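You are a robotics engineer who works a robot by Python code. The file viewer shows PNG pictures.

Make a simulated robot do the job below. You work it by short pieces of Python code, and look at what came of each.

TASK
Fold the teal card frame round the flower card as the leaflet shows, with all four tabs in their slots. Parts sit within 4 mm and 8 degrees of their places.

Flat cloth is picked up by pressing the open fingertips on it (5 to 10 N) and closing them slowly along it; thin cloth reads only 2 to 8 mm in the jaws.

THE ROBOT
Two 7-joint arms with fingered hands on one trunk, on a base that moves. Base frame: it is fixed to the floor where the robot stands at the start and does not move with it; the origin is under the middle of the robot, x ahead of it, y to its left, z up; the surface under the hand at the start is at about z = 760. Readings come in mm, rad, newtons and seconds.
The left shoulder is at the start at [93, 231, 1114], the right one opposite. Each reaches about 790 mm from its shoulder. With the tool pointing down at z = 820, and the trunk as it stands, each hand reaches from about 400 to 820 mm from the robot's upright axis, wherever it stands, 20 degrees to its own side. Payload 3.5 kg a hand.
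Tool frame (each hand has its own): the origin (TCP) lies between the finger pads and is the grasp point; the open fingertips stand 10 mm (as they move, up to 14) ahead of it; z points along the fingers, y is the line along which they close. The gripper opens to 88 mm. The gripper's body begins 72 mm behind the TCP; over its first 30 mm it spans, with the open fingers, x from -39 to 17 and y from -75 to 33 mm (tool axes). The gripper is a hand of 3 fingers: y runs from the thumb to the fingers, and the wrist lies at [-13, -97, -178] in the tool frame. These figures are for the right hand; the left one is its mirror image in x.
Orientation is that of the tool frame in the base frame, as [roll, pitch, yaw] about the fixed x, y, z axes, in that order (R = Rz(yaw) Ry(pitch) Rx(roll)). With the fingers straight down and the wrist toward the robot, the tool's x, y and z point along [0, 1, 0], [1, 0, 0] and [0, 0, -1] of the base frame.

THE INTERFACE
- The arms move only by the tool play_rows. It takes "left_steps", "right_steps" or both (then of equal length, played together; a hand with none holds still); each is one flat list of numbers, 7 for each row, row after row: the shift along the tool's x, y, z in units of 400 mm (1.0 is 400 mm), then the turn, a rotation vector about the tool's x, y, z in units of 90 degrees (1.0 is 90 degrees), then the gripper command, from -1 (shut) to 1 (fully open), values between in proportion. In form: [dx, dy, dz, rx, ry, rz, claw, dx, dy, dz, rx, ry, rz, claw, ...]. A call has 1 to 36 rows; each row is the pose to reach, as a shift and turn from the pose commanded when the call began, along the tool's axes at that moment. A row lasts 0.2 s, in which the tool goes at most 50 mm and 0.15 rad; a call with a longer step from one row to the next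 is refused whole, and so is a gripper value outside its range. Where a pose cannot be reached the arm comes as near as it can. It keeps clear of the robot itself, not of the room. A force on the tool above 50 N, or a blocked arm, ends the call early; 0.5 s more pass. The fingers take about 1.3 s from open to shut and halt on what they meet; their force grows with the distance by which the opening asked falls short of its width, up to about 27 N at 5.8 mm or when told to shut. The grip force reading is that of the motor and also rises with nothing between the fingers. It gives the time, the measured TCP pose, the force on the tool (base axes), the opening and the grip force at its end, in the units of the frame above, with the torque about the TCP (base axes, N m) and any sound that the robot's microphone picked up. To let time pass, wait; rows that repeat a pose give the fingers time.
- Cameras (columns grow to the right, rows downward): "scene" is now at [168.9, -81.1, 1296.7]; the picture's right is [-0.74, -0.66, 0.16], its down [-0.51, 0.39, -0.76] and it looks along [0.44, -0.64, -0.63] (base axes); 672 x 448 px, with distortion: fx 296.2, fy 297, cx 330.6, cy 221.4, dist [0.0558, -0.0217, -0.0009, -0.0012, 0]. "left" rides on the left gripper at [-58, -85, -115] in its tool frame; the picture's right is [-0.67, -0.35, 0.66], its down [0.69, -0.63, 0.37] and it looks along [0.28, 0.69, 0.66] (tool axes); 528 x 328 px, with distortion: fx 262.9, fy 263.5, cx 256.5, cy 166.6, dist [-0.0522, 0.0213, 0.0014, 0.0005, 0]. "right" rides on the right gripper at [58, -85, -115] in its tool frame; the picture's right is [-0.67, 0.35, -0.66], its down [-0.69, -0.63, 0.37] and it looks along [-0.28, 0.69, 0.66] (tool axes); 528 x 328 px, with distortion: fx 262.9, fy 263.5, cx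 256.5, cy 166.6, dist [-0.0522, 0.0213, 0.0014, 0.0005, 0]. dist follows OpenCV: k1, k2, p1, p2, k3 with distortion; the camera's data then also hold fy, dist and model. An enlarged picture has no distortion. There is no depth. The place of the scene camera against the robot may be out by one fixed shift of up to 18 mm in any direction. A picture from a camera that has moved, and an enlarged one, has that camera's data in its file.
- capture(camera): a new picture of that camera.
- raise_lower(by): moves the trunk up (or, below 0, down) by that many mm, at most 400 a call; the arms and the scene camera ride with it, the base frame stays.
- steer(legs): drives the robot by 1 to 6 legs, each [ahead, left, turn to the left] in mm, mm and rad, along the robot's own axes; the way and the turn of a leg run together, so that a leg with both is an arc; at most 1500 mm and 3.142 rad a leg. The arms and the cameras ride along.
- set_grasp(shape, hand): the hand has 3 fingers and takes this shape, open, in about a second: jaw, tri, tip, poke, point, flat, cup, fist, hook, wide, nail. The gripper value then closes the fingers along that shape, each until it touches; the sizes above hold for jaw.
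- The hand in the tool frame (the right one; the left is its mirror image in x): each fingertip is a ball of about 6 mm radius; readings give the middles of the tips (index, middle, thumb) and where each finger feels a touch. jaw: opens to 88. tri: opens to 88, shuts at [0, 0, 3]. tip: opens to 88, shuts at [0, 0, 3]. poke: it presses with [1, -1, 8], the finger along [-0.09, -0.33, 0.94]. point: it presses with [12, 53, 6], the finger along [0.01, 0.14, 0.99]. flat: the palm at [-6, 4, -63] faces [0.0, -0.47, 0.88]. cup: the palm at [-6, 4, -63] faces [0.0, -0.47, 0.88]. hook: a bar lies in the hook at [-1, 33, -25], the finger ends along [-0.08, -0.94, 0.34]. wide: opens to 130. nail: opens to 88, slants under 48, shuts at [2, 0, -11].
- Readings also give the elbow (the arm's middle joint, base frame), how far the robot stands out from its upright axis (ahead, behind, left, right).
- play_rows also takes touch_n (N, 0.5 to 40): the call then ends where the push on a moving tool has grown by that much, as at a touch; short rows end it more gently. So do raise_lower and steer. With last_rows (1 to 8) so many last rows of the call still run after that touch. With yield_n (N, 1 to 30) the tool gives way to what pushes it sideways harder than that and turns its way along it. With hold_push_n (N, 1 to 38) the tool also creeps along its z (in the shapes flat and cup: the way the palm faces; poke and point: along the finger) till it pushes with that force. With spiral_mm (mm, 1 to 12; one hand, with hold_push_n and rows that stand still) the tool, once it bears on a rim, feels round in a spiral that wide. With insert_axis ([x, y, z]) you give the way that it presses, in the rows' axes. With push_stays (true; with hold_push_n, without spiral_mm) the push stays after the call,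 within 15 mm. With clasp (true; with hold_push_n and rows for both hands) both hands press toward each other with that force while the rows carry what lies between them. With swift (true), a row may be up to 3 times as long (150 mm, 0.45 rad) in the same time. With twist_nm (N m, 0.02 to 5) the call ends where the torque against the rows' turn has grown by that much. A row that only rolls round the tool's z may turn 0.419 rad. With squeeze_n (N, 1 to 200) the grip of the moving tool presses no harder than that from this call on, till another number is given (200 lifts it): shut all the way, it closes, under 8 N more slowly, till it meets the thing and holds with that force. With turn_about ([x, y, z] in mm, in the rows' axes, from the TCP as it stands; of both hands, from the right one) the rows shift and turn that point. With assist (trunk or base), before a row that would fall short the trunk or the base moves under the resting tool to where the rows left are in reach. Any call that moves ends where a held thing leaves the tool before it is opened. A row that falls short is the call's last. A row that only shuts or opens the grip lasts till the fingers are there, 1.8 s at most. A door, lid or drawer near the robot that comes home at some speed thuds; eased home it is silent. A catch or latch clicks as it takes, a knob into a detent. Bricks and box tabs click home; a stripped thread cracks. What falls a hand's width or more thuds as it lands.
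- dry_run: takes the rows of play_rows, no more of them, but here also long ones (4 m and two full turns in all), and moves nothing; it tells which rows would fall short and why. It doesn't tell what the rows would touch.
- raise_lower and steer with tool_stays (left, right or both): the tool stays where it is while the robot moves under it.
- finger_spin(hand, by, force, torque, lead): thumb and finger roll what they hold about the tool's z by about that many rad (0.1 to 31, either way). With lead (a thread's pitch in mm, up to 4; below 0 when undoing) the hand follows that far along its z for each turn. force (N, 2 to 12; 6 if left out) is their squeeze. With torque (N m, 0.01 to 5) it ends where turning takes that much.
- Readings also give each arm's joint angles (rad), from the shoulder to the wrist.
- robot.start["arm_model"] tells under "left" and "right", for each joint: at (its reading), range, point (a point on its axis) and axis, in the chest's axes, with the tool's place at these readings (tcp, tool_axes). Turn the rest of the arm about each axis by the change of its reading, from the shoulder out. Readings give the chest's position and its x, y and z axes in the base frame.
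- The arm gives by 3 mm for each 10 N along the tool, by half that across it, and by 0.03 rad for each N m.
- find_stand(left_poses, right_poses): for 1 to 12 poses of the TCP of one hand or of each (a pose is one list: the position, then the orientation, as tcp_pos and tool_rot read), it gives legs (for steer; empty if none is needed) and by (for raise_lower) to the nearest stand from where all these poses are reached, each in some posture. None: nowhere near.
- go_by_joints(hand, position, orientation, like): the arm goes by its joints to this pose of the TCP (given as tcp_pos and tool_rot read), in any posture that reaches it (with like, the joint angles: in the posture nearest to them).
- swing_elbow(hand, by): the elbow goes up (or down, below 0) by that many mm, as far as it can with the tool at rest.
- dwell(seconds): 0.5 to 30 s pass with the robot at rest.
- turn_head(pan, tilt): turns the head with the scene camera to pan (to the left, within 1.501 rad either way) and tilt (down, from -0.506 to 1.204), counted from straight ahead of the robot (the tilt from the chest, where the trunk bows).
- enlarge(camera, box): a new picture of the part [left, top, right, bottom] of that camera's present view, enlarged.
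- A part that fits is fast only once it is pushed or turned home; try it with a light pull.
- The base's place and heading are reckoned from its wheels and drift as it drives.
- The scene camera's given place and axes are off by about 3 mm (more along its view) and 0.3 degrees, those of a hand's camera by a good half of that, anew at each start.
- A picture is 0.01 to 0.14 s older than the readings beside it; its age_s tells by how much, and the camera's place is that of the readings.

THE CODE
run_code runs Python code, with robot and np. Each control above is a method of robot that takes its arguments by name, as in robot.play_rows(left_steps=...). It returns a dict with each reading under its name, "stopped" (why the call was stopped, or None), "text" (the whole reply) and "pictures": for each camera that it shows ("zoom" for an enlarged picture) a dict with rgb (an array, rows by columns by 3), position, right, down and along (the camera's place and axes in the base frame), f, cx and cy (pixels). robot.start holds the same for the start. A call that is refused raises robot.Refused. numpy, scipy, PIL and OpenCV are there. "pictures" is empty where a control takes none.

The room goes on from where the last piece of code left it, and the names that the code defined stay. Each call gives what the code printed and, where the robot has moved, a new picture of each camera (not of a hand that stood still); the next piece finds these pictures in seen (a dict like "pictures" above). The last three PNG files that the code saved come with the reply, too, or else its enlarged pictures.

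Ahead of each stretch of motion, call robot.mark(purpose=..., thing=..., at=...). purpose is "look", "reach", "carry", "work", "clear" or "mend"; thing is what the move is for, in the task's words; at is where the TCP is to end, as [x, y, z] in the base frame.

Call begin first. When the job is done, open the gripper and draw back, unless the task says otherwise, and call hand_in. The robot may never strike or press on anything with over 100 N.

Request:
begin()

```text
The code runs in /workdir/runs/start0.
clock: 0.0
left_tcp_pos: [499.4, -8.0, 1083.4]
left_tool_rot: [-3.141, -0.001, 1.57]
left_contact_force: [-0.2, 0.2, -0.6]
left_ft_torque: [0.02, 0.01, -0.02]
left_gripper_width: 87.4
left_grasp_force: 0.1
left_shape: jaw
left_fingertips: [[-4.4, 49.7, 2.4], [9.2, 50.7, 2.4], [0.3, -50.3, 1.5]]
left_joint angles: [2.169, 0.771, -1.351, 1.805, 1.988, -1.847, 2.107]
left_elbow: [355.6, 289.4, 1250.7]
right_tcp_pos: [382.5, -419.8, 1081.7]
right_tool_rot: [-3.141, -0.001, 1.568]
right_contact_force: [0.6, 0.5, 0.0]
right_ft_torque: [-0.01, 0.03, 0.01]
right_gripper_width: 87.7
right_grasp_force: 0.0
right_shape: jaw
right_fingertips: [[4.9, 48.5, 1.7], [-8.6, 49.7, 2.8], [-0.7, -50.0, 1.0]]
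right_joint angles: [0.995, 2.536, -0.77, 2.182, 2.438, -0.871, 0.398]
right_elbow: [-2.2, -445.8, 1293.8]
trunk travel left (down, up): [-175.0, 280.0]
robot x, y, heading: [0.8, -2.0, -0.001]
stands out: [564.0, 230.0, 339.0, 515.0]
chest position: [35.6, -2.4, 1094.5]
chest axes: [[0.9782, 0.0003, -0.2076], [0.0, 1.0, 0.0013], [0.2076, -0.0013, 0.9782]]
head pan, tilt: [-0.855, 0.546]
at 0 s; pictures: scene, right, left
```

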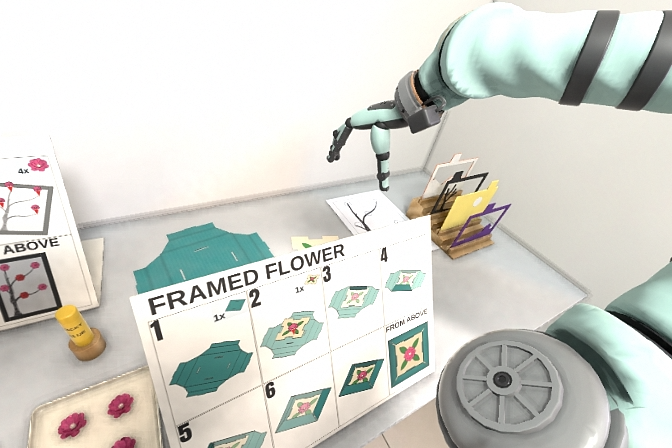

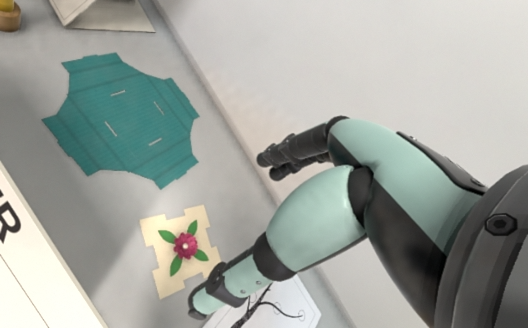

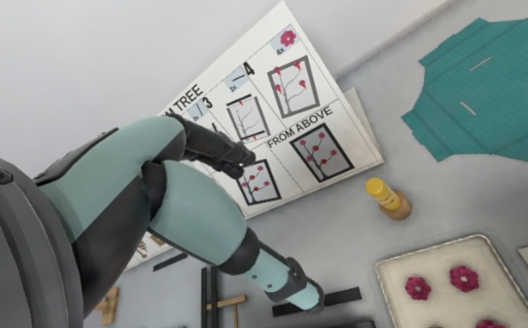

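```python
import numpy as np, cv2
from PIL import Image
print(robot.start.keys())
for k,p in robot.start['pictures'].items():
    print(k,{a:(b if a!='rgb' else b.shape) for a,b in p.items()})
print(robot.start['arm_model'])
r=robot.enlarge(camera='scene',box=[130,215,440,448]); Image.fromarray(r['pictures']['zoom']['rgb']).save('a.png')
print(r['text'])
r=robot.enlarge(camera='right',box=[30,40,230,200]); Image.fromarray(r['pictures']['zoom']['rgb']).save('b.png')
r=robot.enlarge(camera='right',box=[120,190,270,310]); Image.fromarray(r['pictures']['zoom']['rgb']).save('c.png')
```

```text
dict_keys(['stopped', 'text', 'clock', 'left_tcp_pos', 'left_tool_rot', 'left_contact_force', 'left_ft_torque', 'left_gripper_width', 'left_grasp_force', 'left_shape', 'left_fingertips', 'left_joint angles', 'left_elbow', 'right_tcp_pos', 'right_tool_rot', 'right_contact_force', 'right_ft_torque', 'right_gripper_width', 'right_grasp_force', 'right_shape', 'right_fingertips', 'right_joint angles', 'right_elbow', 'trunk travel left (down, up)', 'robot x, y, heading', 'stands out', 'chest position', 'chest axes', 'head pan, tilt', 'pictures', 'arm_model'])
scene {'position': array([ 168.9,  -81.1, 1296.7]), 'right': array([-0.7382, -0.6563,  0.1558]), 'down': array([-0.5111,  0.3935, -0.7642]), 'along': array([ 0.4402, -0.6438, -0.6259]), 'f': 296.2, 'cx': 330.6, 'cy': 221.4, 'fy': 297.0, 'dist': array([ 0.0558, -0.0217, -0.0009, -0.0012,  0.    ]), 'model': 'radial', 'age_s': 0.053, 'rgb': (448, 672, 3)}
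right {'position': array([ 298.4, -361.9, 1197.6]), 'right': array([ 0.3484, -0.6716,  0.6538]), 'down': array([-0.6307, -0.684 , -0.3666]), 'along': array([ 0.6934, -0.2847, -0.6619]), 'f': 262.9, 'cx': 256.5, 'cy': 166.6, 'fy': 263.5, 'dist': array([-0.0522,  0.0213,  0.0014,  0.0005,  0.    ]), 'model': 'radial', 'age_s': 0.038, 'rgb': (328, 528, 3)}
left {'position': array([ 414.3,  -68. , 1198.8]), 'right': array([-0.3488, -0.67  , -0.6554]), 'down': array([-0.6299,  0.6854, -0.3654]), 'along': array([ 0.6939,  0.2854, -0.661 ]), 'f': 262.9, 'cx': 256.5, 'cy': 166.6, 'fy': 263.5, 'dist': array([-0.0522,  0.0213,  0.0014,  0.0005,  0.    ]), 'model': 'radial', 'age_s': 0.036, 'rgb': (328, 528, 3)}
{'left': {'at': [2.16997, 0.77109, -1.35141, 1.80467, 1.98828, -1.84708, 2.10696], 'range': [[-1.15192, 2.96706], [-0.40143, 2.56563], [-2.56563, 2.56563], [0.03491, 2.51327], [-2.86234, 2.86234], [-2.86234, 2.86234], [-3.00197, 3.00197]], 'point': [[36.8, 174.4, 0.5], [53.2, 232.6, 30.2], [119.5, 258.4, 85.9], [281.3, 291.0, 220.2], [309.5, 201.3, 239.3], [322.3, 7.4, 240.9], [363.9, 7.3, 204.9]], 'axis': [[0.0006, -0.9557, -0.2943], [-0.5662, -0.2429, 0.7877], [-0.7342, -0.2857, -0.6159], [0.6342, 0.0354, -0.7724], [-0.0657, 0.9978, -0.0082], [-0.8653, 0.4424, -0.2357], [-0.7557, 0.0013, 0.6549]], 'slides': [False, False, False, False, False, False, False], 'tcp': [454.3, -5.6, 87.3], 'tool_axes': [[0.0004, 1.0, -0.0016], [0.9778, 0.0, 0.2094], [0.2094, -0.0017, -0.9778]]}, 'right': {'at': [0.99431, 2.53509, -0.76899, 2.18219, 2.43875, -0.87022, 0.39706], 'range': [[-1.15192, 2.96706], [-0.40143, 2.56563], [-2.56563, 2.56563], [0.03491, 2.51327], [-2.86234, 2.86234], [-2.86234, 2.86234], [-3.00197, 3.00197]], 'point': [[36.7, -171.6, 0.9], [53.4, -236.3, 9.7], [6.5, -295.2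, 59.7], [-78.3, -441.9, 188.4], [14.4, -452.3, 210.9], [207.5, -430.4, 216.0], [249.1, -430.4, 180.0]], 'axis': [[-0.0011, -0.955, 0.2967], [-0.5429, -0.2486, -0.8022], [-0.5186, -0.652, 0.5531], [-0.0971, 0.6876, 0.7195], [0.9933, 0.1128, 0.0264], [0.5963, -0.7994, -0.0737], [0.756, -0.0014, -0.6545]], 'slides': [False, False, False, False, False, False, False], 'tcp': [339.5, -418.0, 62.4], 'tool_axes': [[0.0014, 1.0, -0.0006], [0.9777, -0.0012, 0.2099], [0.2099, -0.0008, -0.9777]]}}
1.97 times; it has an f, cx and cy of its own
at 0 s; pictures: a.png, b.png, c.png
```

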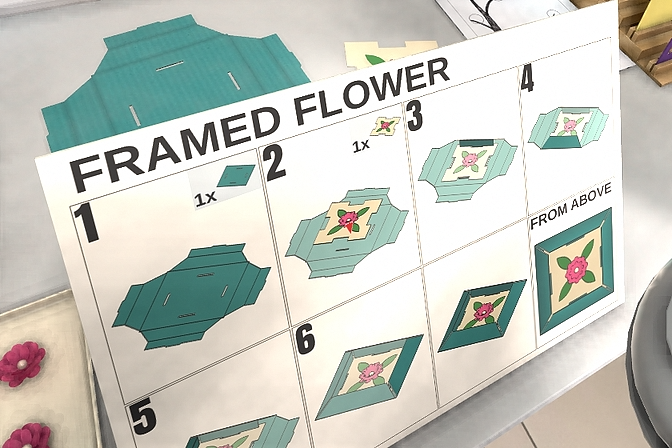

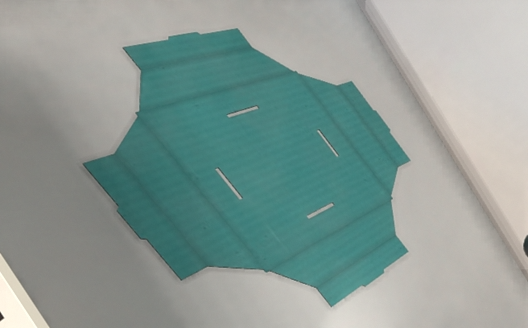

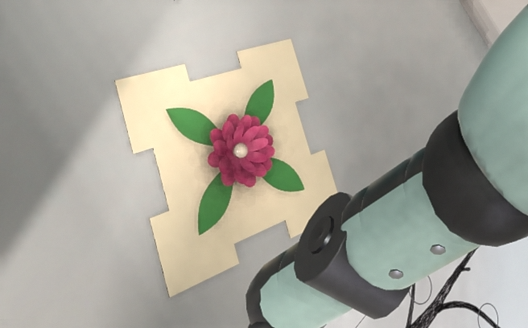

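```python
def zoom(cam,box,fn=None):
    r=robot.enlarge(camera=cam,box=[int(b) for b in box]); p=r['pictures']['zoom']
    if fn: Image.fromarray(p['rgb']).save(fn)
    return p
z1=zoom('scene',[240,270,350,370],'a.png')
z2=zoom('scene',[320,245,432,330],'b.png')
z3=zoom('scene',[325,320,437,410],'c.png')
```

```text
at 0 s; pictures: a.png, b.png, c.png
```

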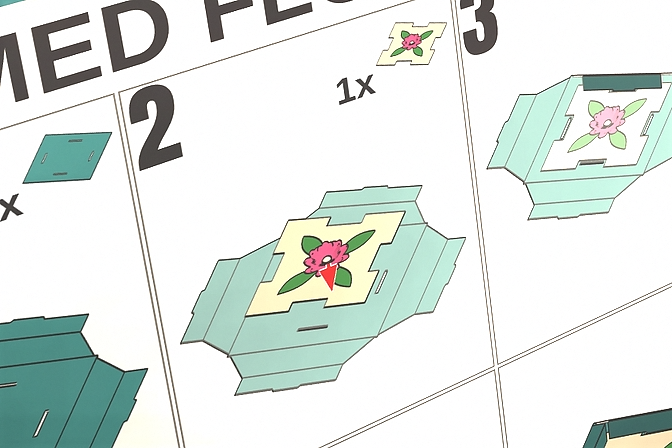

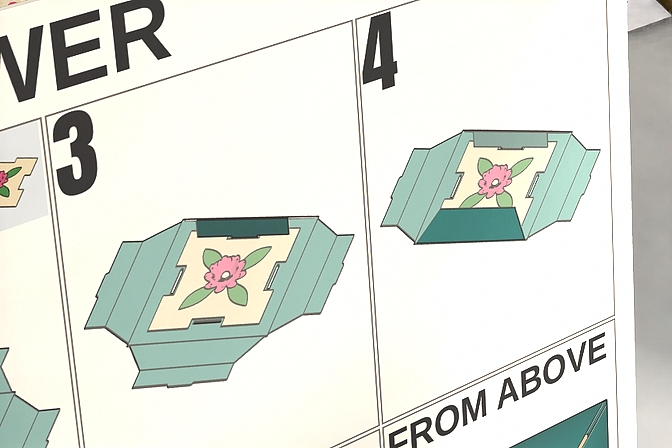

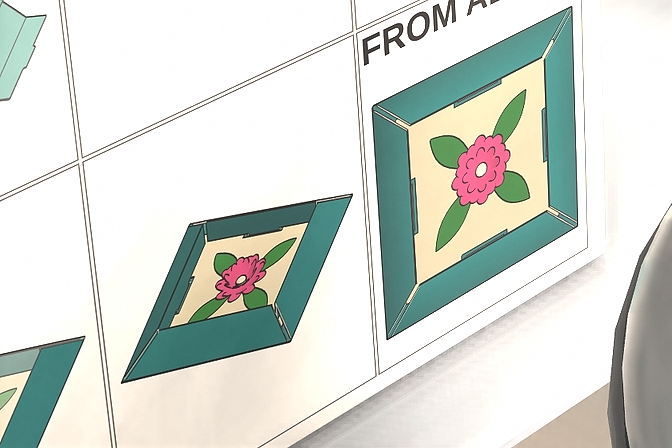

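```python
z1=zoom('scene',[155,320,270,410],'a.png')
z2=zoom('scene',[170,385,290,448],'b.png')
z3=zoom('scene',[255,365,350,448],'c.png')
```

```text
at 0 s; pictures: a.png, b.png, c.png
```

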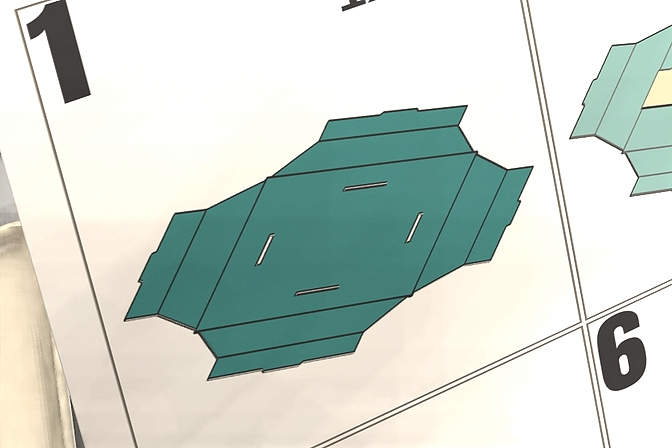

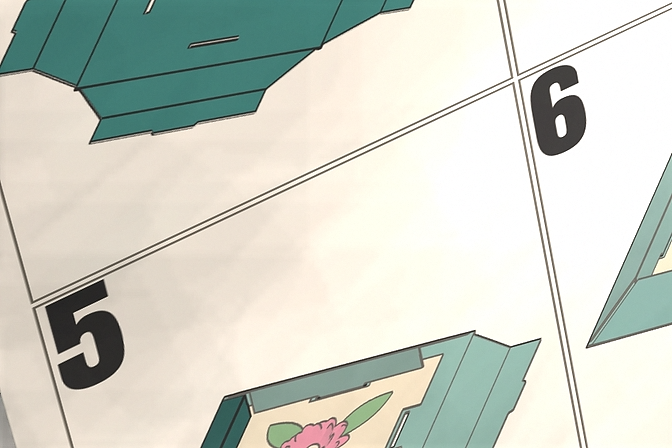

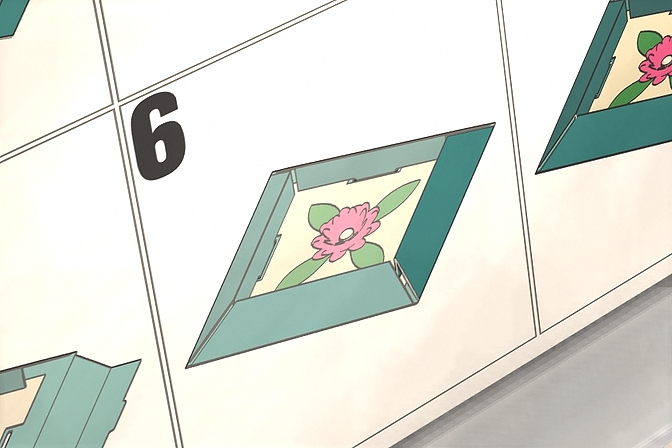

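```python
def K_of(p): return np.array([[p['f'],0,p['cx']],[0,p.get('fy',p['f']),p['cy']],[0,0,1.]])
def Rc(p): return np.array([p['right'],p['down'],p['along']],float)
def proj(p,P):
    P=np.asarray(P,float); sh=P.shape[:-1]
    X=(P.reshape(-1,3)-np.asarray(p['position']))@Rc(p).T
    x=X[:,0]/X[:,2]; y=X[:,1]/X[:,2]
    d=p.get('dist',None)
    if d is not None and np.any(np.asarray(d)!=0):
        k1,k2,p1,p2,k3=d; r2=x*x+y*y; c=1+k1*r2+k2*r2*r2+k3*r2**3
        x,y=x*c+2*p1*x*y+p2*(r2+2*x*x), y*c+p1*(r2+2*y*y)+2*p2*x*y
    u=p['f']*x+p['cx']; v=p.get('fy',p['f'])*y+p['cy']
    u[X[:,2]<=0]=-1e4
    return np.stack([u,v],-1).reshape(sh+(2,))
def ray(p,uv):
    d=p.get('dist',None)
    d=np.zeros(5) if d is None else np.asarray(d,float)
    n=cv2.undistortPoints(np.array([[uv]],float),K_of(p),d)[0,0]
    v=Rc(p).T@np.array([n[0],n[1],1]); return v/np.linalg.norm(v)
def onz(p,uv,z):
    v=ray(p,uv); o=np.asarray(p['position'],float); return o+v*(z-o[2])/v[2]
def tri(obs):
    A=np.zeros((3,3)); b=np.zeros(3)
    for p,uv in obs:
        v=ray(p,uv); M=np.eye(3)-np.outer(v,v); A+=M; b+=M@np.asarray(p['position'],float)
    X=np.linalg.solve(A,b)
    return X,[np.round(proj(p,X)-uv,1) for p,uv in obs]
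def topview(p,xr,yr,z,s=2,grid=50):
    # up = +x, left = +y
    xs=np.arange(xr[1],xr[0],-1/s); ys=np.arange(yr[1],yr[0],-1/s)
    X,Y=np.meshgrid(xs,ys,indexing='ij')
    uv=proj(p,np.stack([X,Y,np.full_like(X,z)],-1)).astype(np.float32)
    im=cv2.remap(p['rgb'],uv[...,0],uv[...,1],cv2.INTER_CUBIC).copy()
    if grid:
        for x in range(int(np.ceil(xr[0]/grid)*grid),int(xr[1]),grid):
            r=int((xr[1]-x)*s); cv2.line(im,(0,r),(12,r),(255,0,0),1); cv2.putText(im,str(x),(12,r+4),0,0.35,(255,0,0),1)
            for y in range(int(np.ceil(yr[0]/grid)*grid),int(yr[1]),grid):
                c=int((yr[1]-y)*s); cv2.drawMarker(im,(c,r),(255,0,0),cv2.MARKER_CROSS,5,1)
        for y in range(int(np.ceil(yr[0]/grid)*grid),int(yr[1]),grid):
            c=int((yr[1]-y)*s); cv2.putText(im,str(y),(c-14,10),0,0.35,(255,0,0),1)
    return im
def save(im,fn): Image.fromarray(im).save(fn)
S0=robot.start['pictures']
for k,fn in zip(['scene','right','left'],'abc'):
    save(topview(S0[k],(100,900),(-900,300),760,s=0.9,grid=100),fn+'.png')
```

```text
at 0 s; pictures: a.png, b.png, c.png
```

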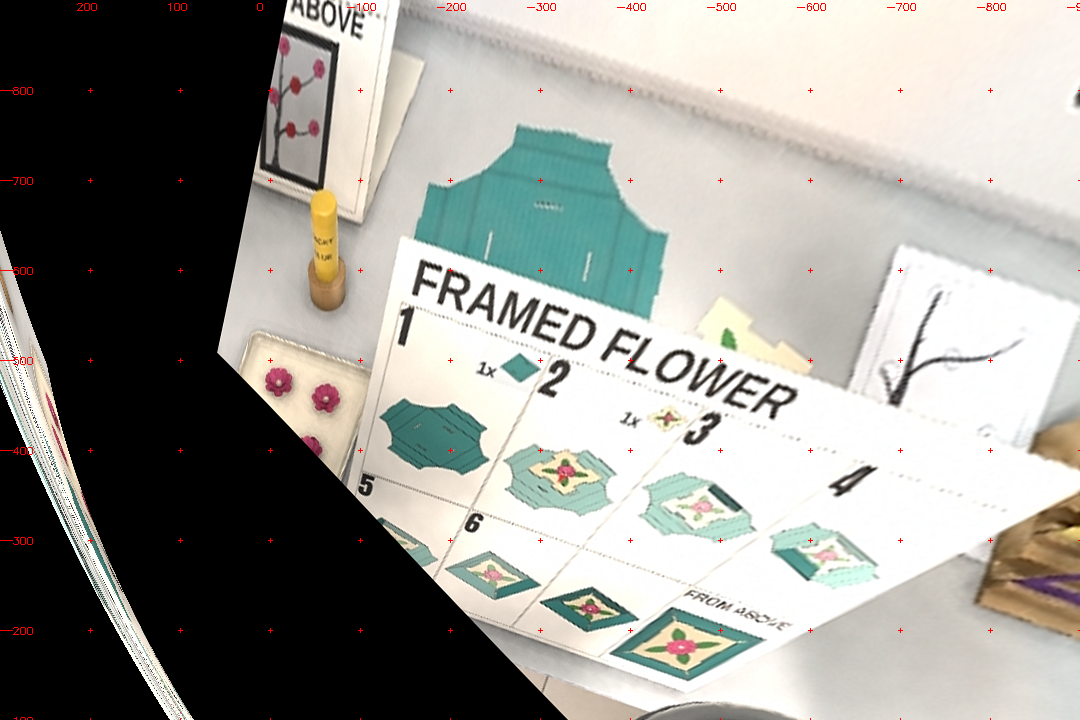

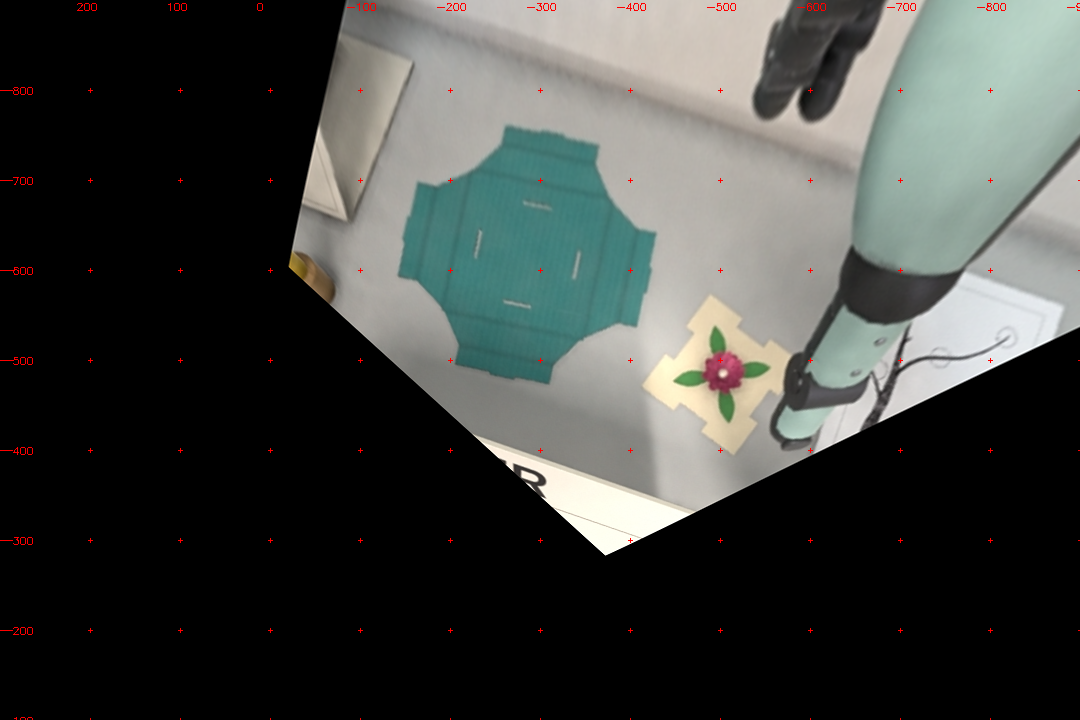

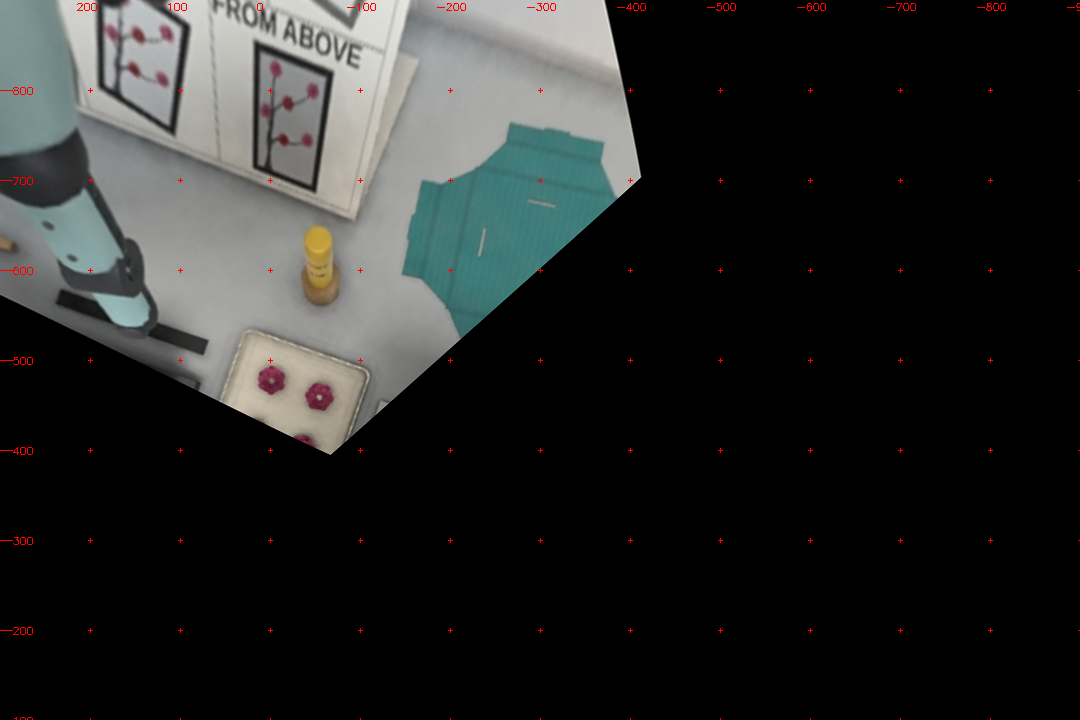

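```python
zr=zoom('right',[35,45,210,195]); zl=zoom('left',[390,10,528,170]); zs=zoom('scene',[125,210,285,310])
print({k:v for k,v in zr.items() if k!='rgb'})
for p,fn in zip([zr,zl,zs],'abc'):
    save(topview(p,(460,780),(-450,-120),760,s=3,grid=50),fn+'.png')
```

```text
{'position': array([ 298.4, -361.9, 1197.6]), 'right': array([ 0.3484, -0.6716,  0.6538]), 'down': array([-0.6307, -0.684 , -0.3666]), 'along': array([ 0.6934, -0.2847, -0.6619]), 'f': 558.0, 'cx': 556.6, 'cy': 267.0, 'age_s': 0.038}
at 0 s; pictures: a.png, b.png, c.png
```

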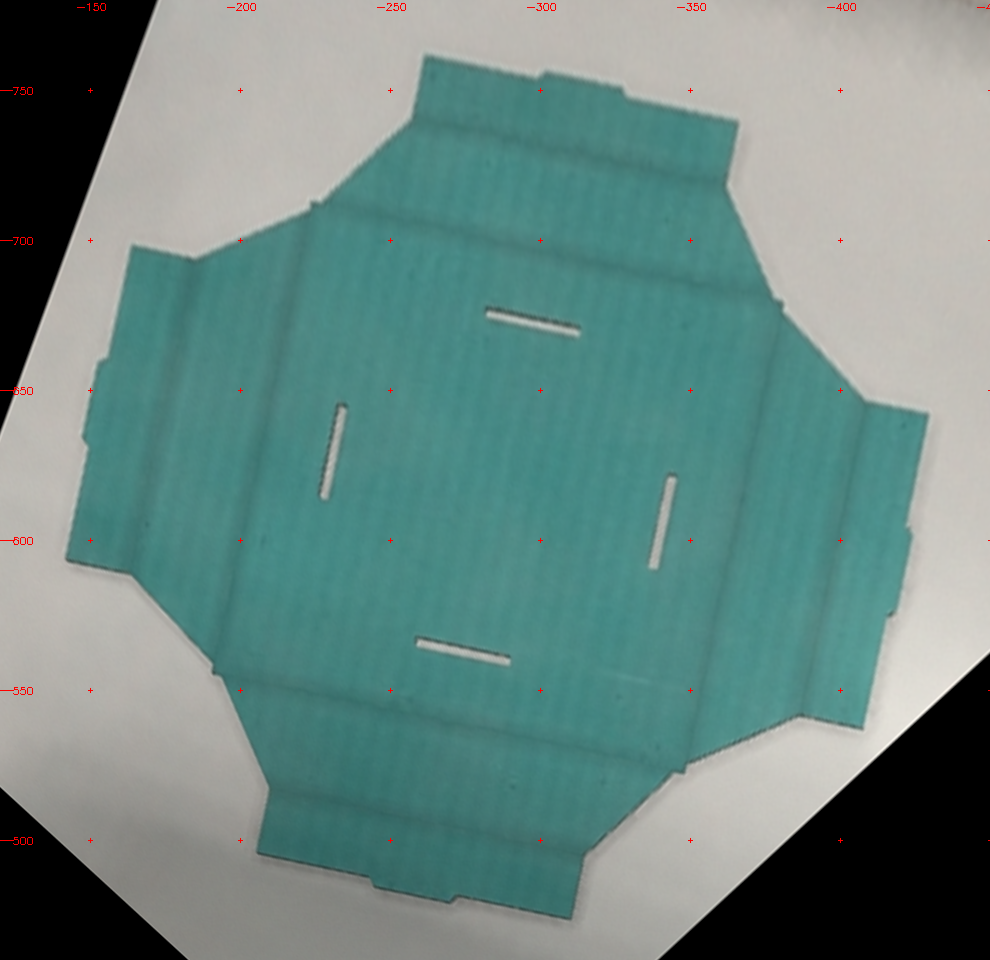

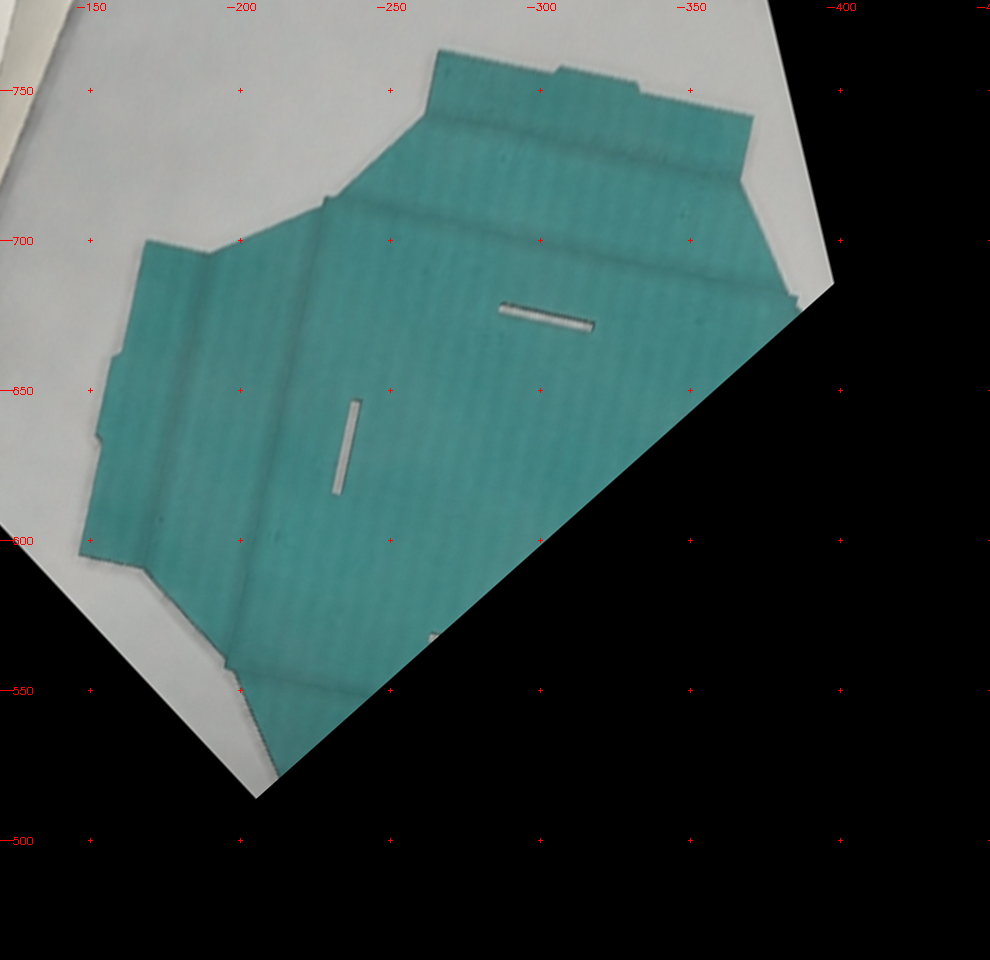

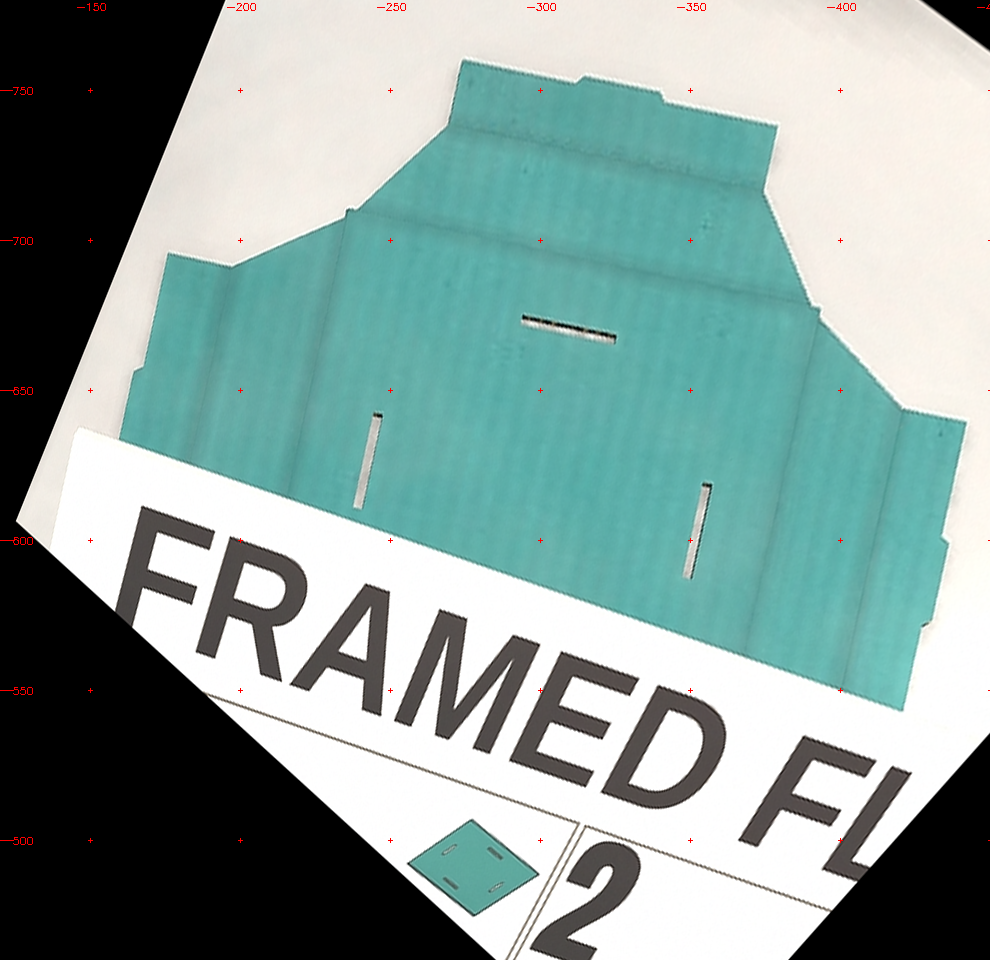

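```python
za=zoom('right',[38,110,126,165],'a.png'); zb=zoom('right',[120,135,208,192],'b.png'); zc=zoom('left',[395,90,483,165],'c.png')
```

```text
at 0 s; pictures: a.png, b.png, c.png
```

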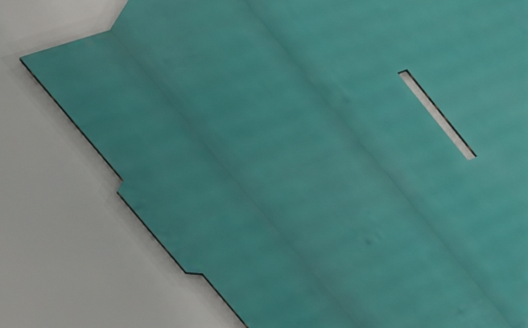

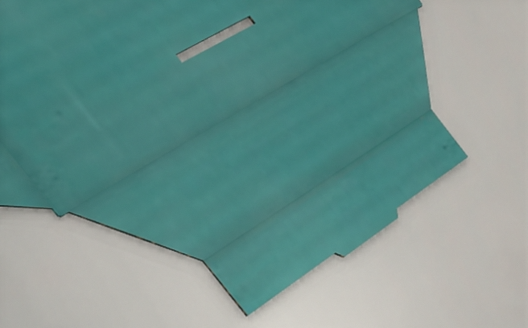

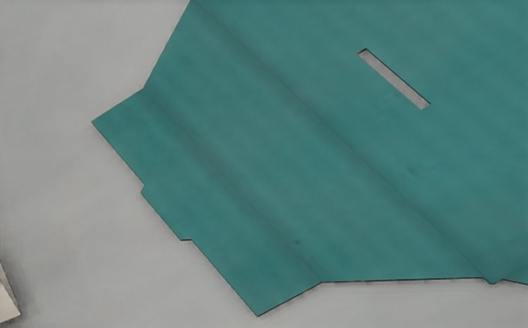

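```python
zcard=zoom('right',[135,200,230,303],'a.png')
save(topview(zcard,(385,585),(-610,-400),764,s=4,grid=50),'b.png')
sc=S0['scene']
save(cv2.resize(sc['rgb'],None,fx=2,fy=2,interpolation=cv2.INTER_CUBIC),'c.png')
```

```text
at 0 s; pictures: a.png, b.png, c.png
```

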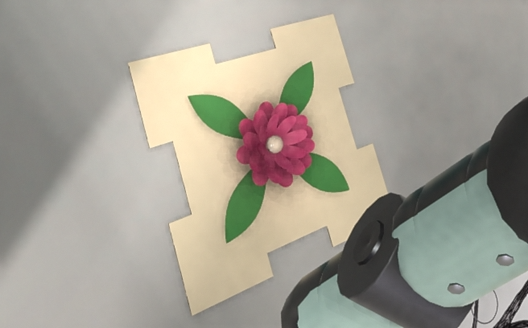

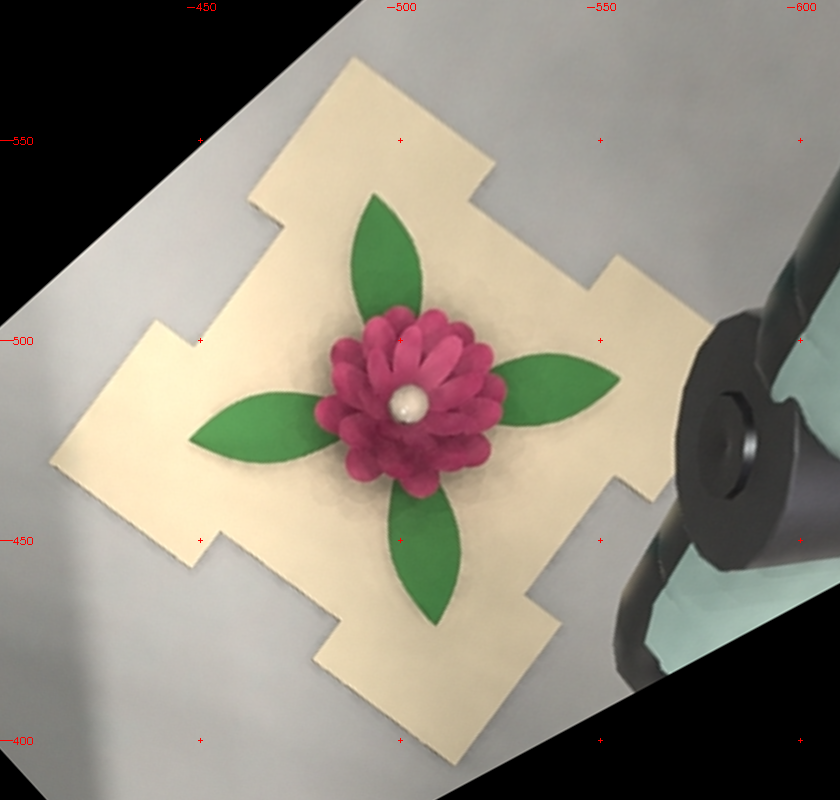

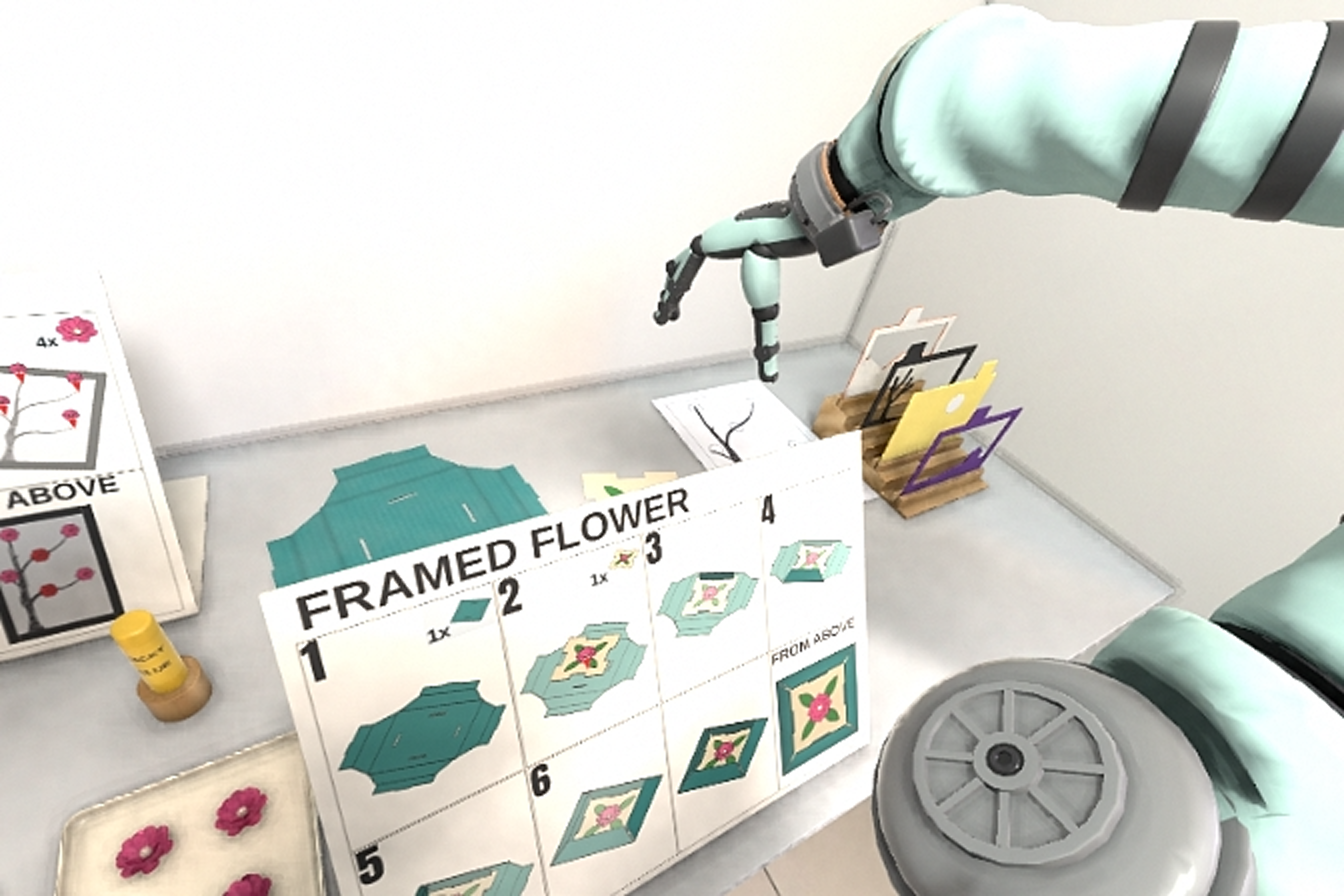

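```python
rt=S0['right']; lt=S0['left']
# plane through right camera and leaflet top edge
a=ray(rt,(0,163)); b=ray(rt,(107,327)); n=np.cross(a,b); o=rt['position']
for uv in [(130,296.5),(430,215.5)]:
    v=ray(sc,uv); t=((o-sc['position'])@n)/(v@n); print('top',sc['position']+t*v)
print('bottom right',onz(sc,(436,372),763),'bottom',onz(sc,(297,447),763))
print('table near edge',onz(sc,(350,447),763),onz(sc,(436,397),763),onz(sc,(590,294),763))
print('wall',onz(sc,(80,226),763),onz(sc,(425,171),763), onz(rt,(150,22),763),onz(rt,(350,323),763))
print('glue',tri([(sc,(66,313)),(lt,(375,186))]))
def tv2w(px,xr,yr,z,s): return np.array([xr[1]-px[1]/s,yr[1]-px[0]/s,z])
XR,YR=(460,780),(-450,-120)
pairs={'farL':((425,55),(439,50),(462,59)),'farR':((739,121),(754,116),(778,126)),'leftF':((132,245),(146,240),(168,253)),'leftN':((66,559),(79,554),None),
'h2 leftF':((196,259),(210,253),(232,267)),'h2 leftN':((131,573),(144,568),None),'h2farL':((413,121),(426,115),(449,124)),'h2farR':((726,186),(741,181),(764,191)),
'baseFL':((311,202),(325,196),(347,209)),'baseFR':((783,300),(799,296),(820,307)),'baseNL':((213,673),(225,667),None),
'slotF':((533,322),(547,317),(569,329)),'slotL':((333,451),(347,447),(368,461))}
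for k,(pr,pl,ps) in pairs.items():
    X,e=tri([(zr,proj(zr,tv2w(pr,XR,YR,760,3))),(zl,proj(zl,tv2w(pl,XR,YR,760,3)))]); print(k,X.round(1),e)
```

```text
top [ 412.26052528 -115.26544119 1018.03606687]
top [ 272.61259236 -524.41262932 1012.17827005]
bottom right [ 127.50707298 -460.51050728  763.        ] bottom [ 231.48161784 -204.21115412  763.        ]
table near edge [ 174.59741176 -258.66678351  763.        ] [ 108.61886073 -420.15615633  763.        ] [ -77.11973148 -958.14268759  763.        ]
wall [ 892.48304883 -150.04167375  763.        ] [  517.45850289 -1175.34785679   763.        ] [ 838.50741207 -135.80089571  763.        ] [ 593.17818548 -994.45312216  763.        ]
glue (array([587.7852655 , -59.73137167, 848.68263157]), [array([-2.4,  1.2]), array([ 1.7, -1.4])])
farL [ 757.3 -263.1  765.7] [array([ 1.1, -0.5]), array([0.7, 1.1])]
farR [ 735.7 -366.6  765.6] [array([ 1. , -0.5]), array([0.8, 1.3])]
leftF [ 694.6 -166.8  766. ] [array([ 1.4, -0.5]), array([0.8, 1.3])]
leftN [ 591.7 -144.9  765.3] [array([ 2. , -0.5]), array([1. , 1.7])]
h2 leftF [ 690.3 -187.8  765.8] [array([ 1.6, -0.6]), array([0.9, 1.5])]
h2 leftN [ 587.1 -166.3  765.2] [array([ 2. , -0.5]), array([1.1, 1.7])]
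h2farL [ 736.3 -259.1  765.1] [array([ 1.2, -0.6]), array([0.8, 1.3])]
h2farR [ 714.3 -362.4  765.6] [array([ 1.1, -0.5]), array([0.9, 1.3])]
baseFL [ 709.2 -225.6  765.6] [array([ 1.4, -0.6]), array([0.9, 1.4])]
baseFR [ 676.3 -381.2  766. ] [array([ 1.1, -0.5]), array([1. , 1.4])]
baseNL [ 554.7 -193.1  764.5] [array([ 2.3, -0.6]), array([1.4, 2. ])]
slotF [ 669.7 -298.8  765.3] [array([ 1.3, -0.6]), array([1. , 1.4])]
slotL [ 626.9 -232.9  765.7] [array([ 1.5, -0.5]), array([1. , 1.4])]
at 0 s; pictures: none, as the robot has not moved
```

```python
zs1=zoom('scene',[160,215,272,290]); zs2=zoom('scene',[270,215,382,290])
save(cv2.resize(zs1['rgb'],None,fx=2,fy=2,interpolation=cv2.INTER_CUBIC),'a.png')
save(cv2.resize(zs2['rgb'],None,fx=2,fy=2,interpolation=cv2.INTER_CUBIC),'b.png')
def enh(im,lo=None,hi=None):
    im=im.astype(float); lo=np.percentile(im,1) if lo is None else lo; hi=np.percentile(im,99.5) if hi is None else hi
    return np.clip((im-lo)/(hi-lo)*255,0,255).astype(np.uint8)
save(cv2.resize(enh(za['rgb']),None,fx=2.5,fy=2.5,interpolation=cv2.INTER_CUBIC),'c.png')
```

```text
at 0 s; pictures: a.png, b.png, c.png
```

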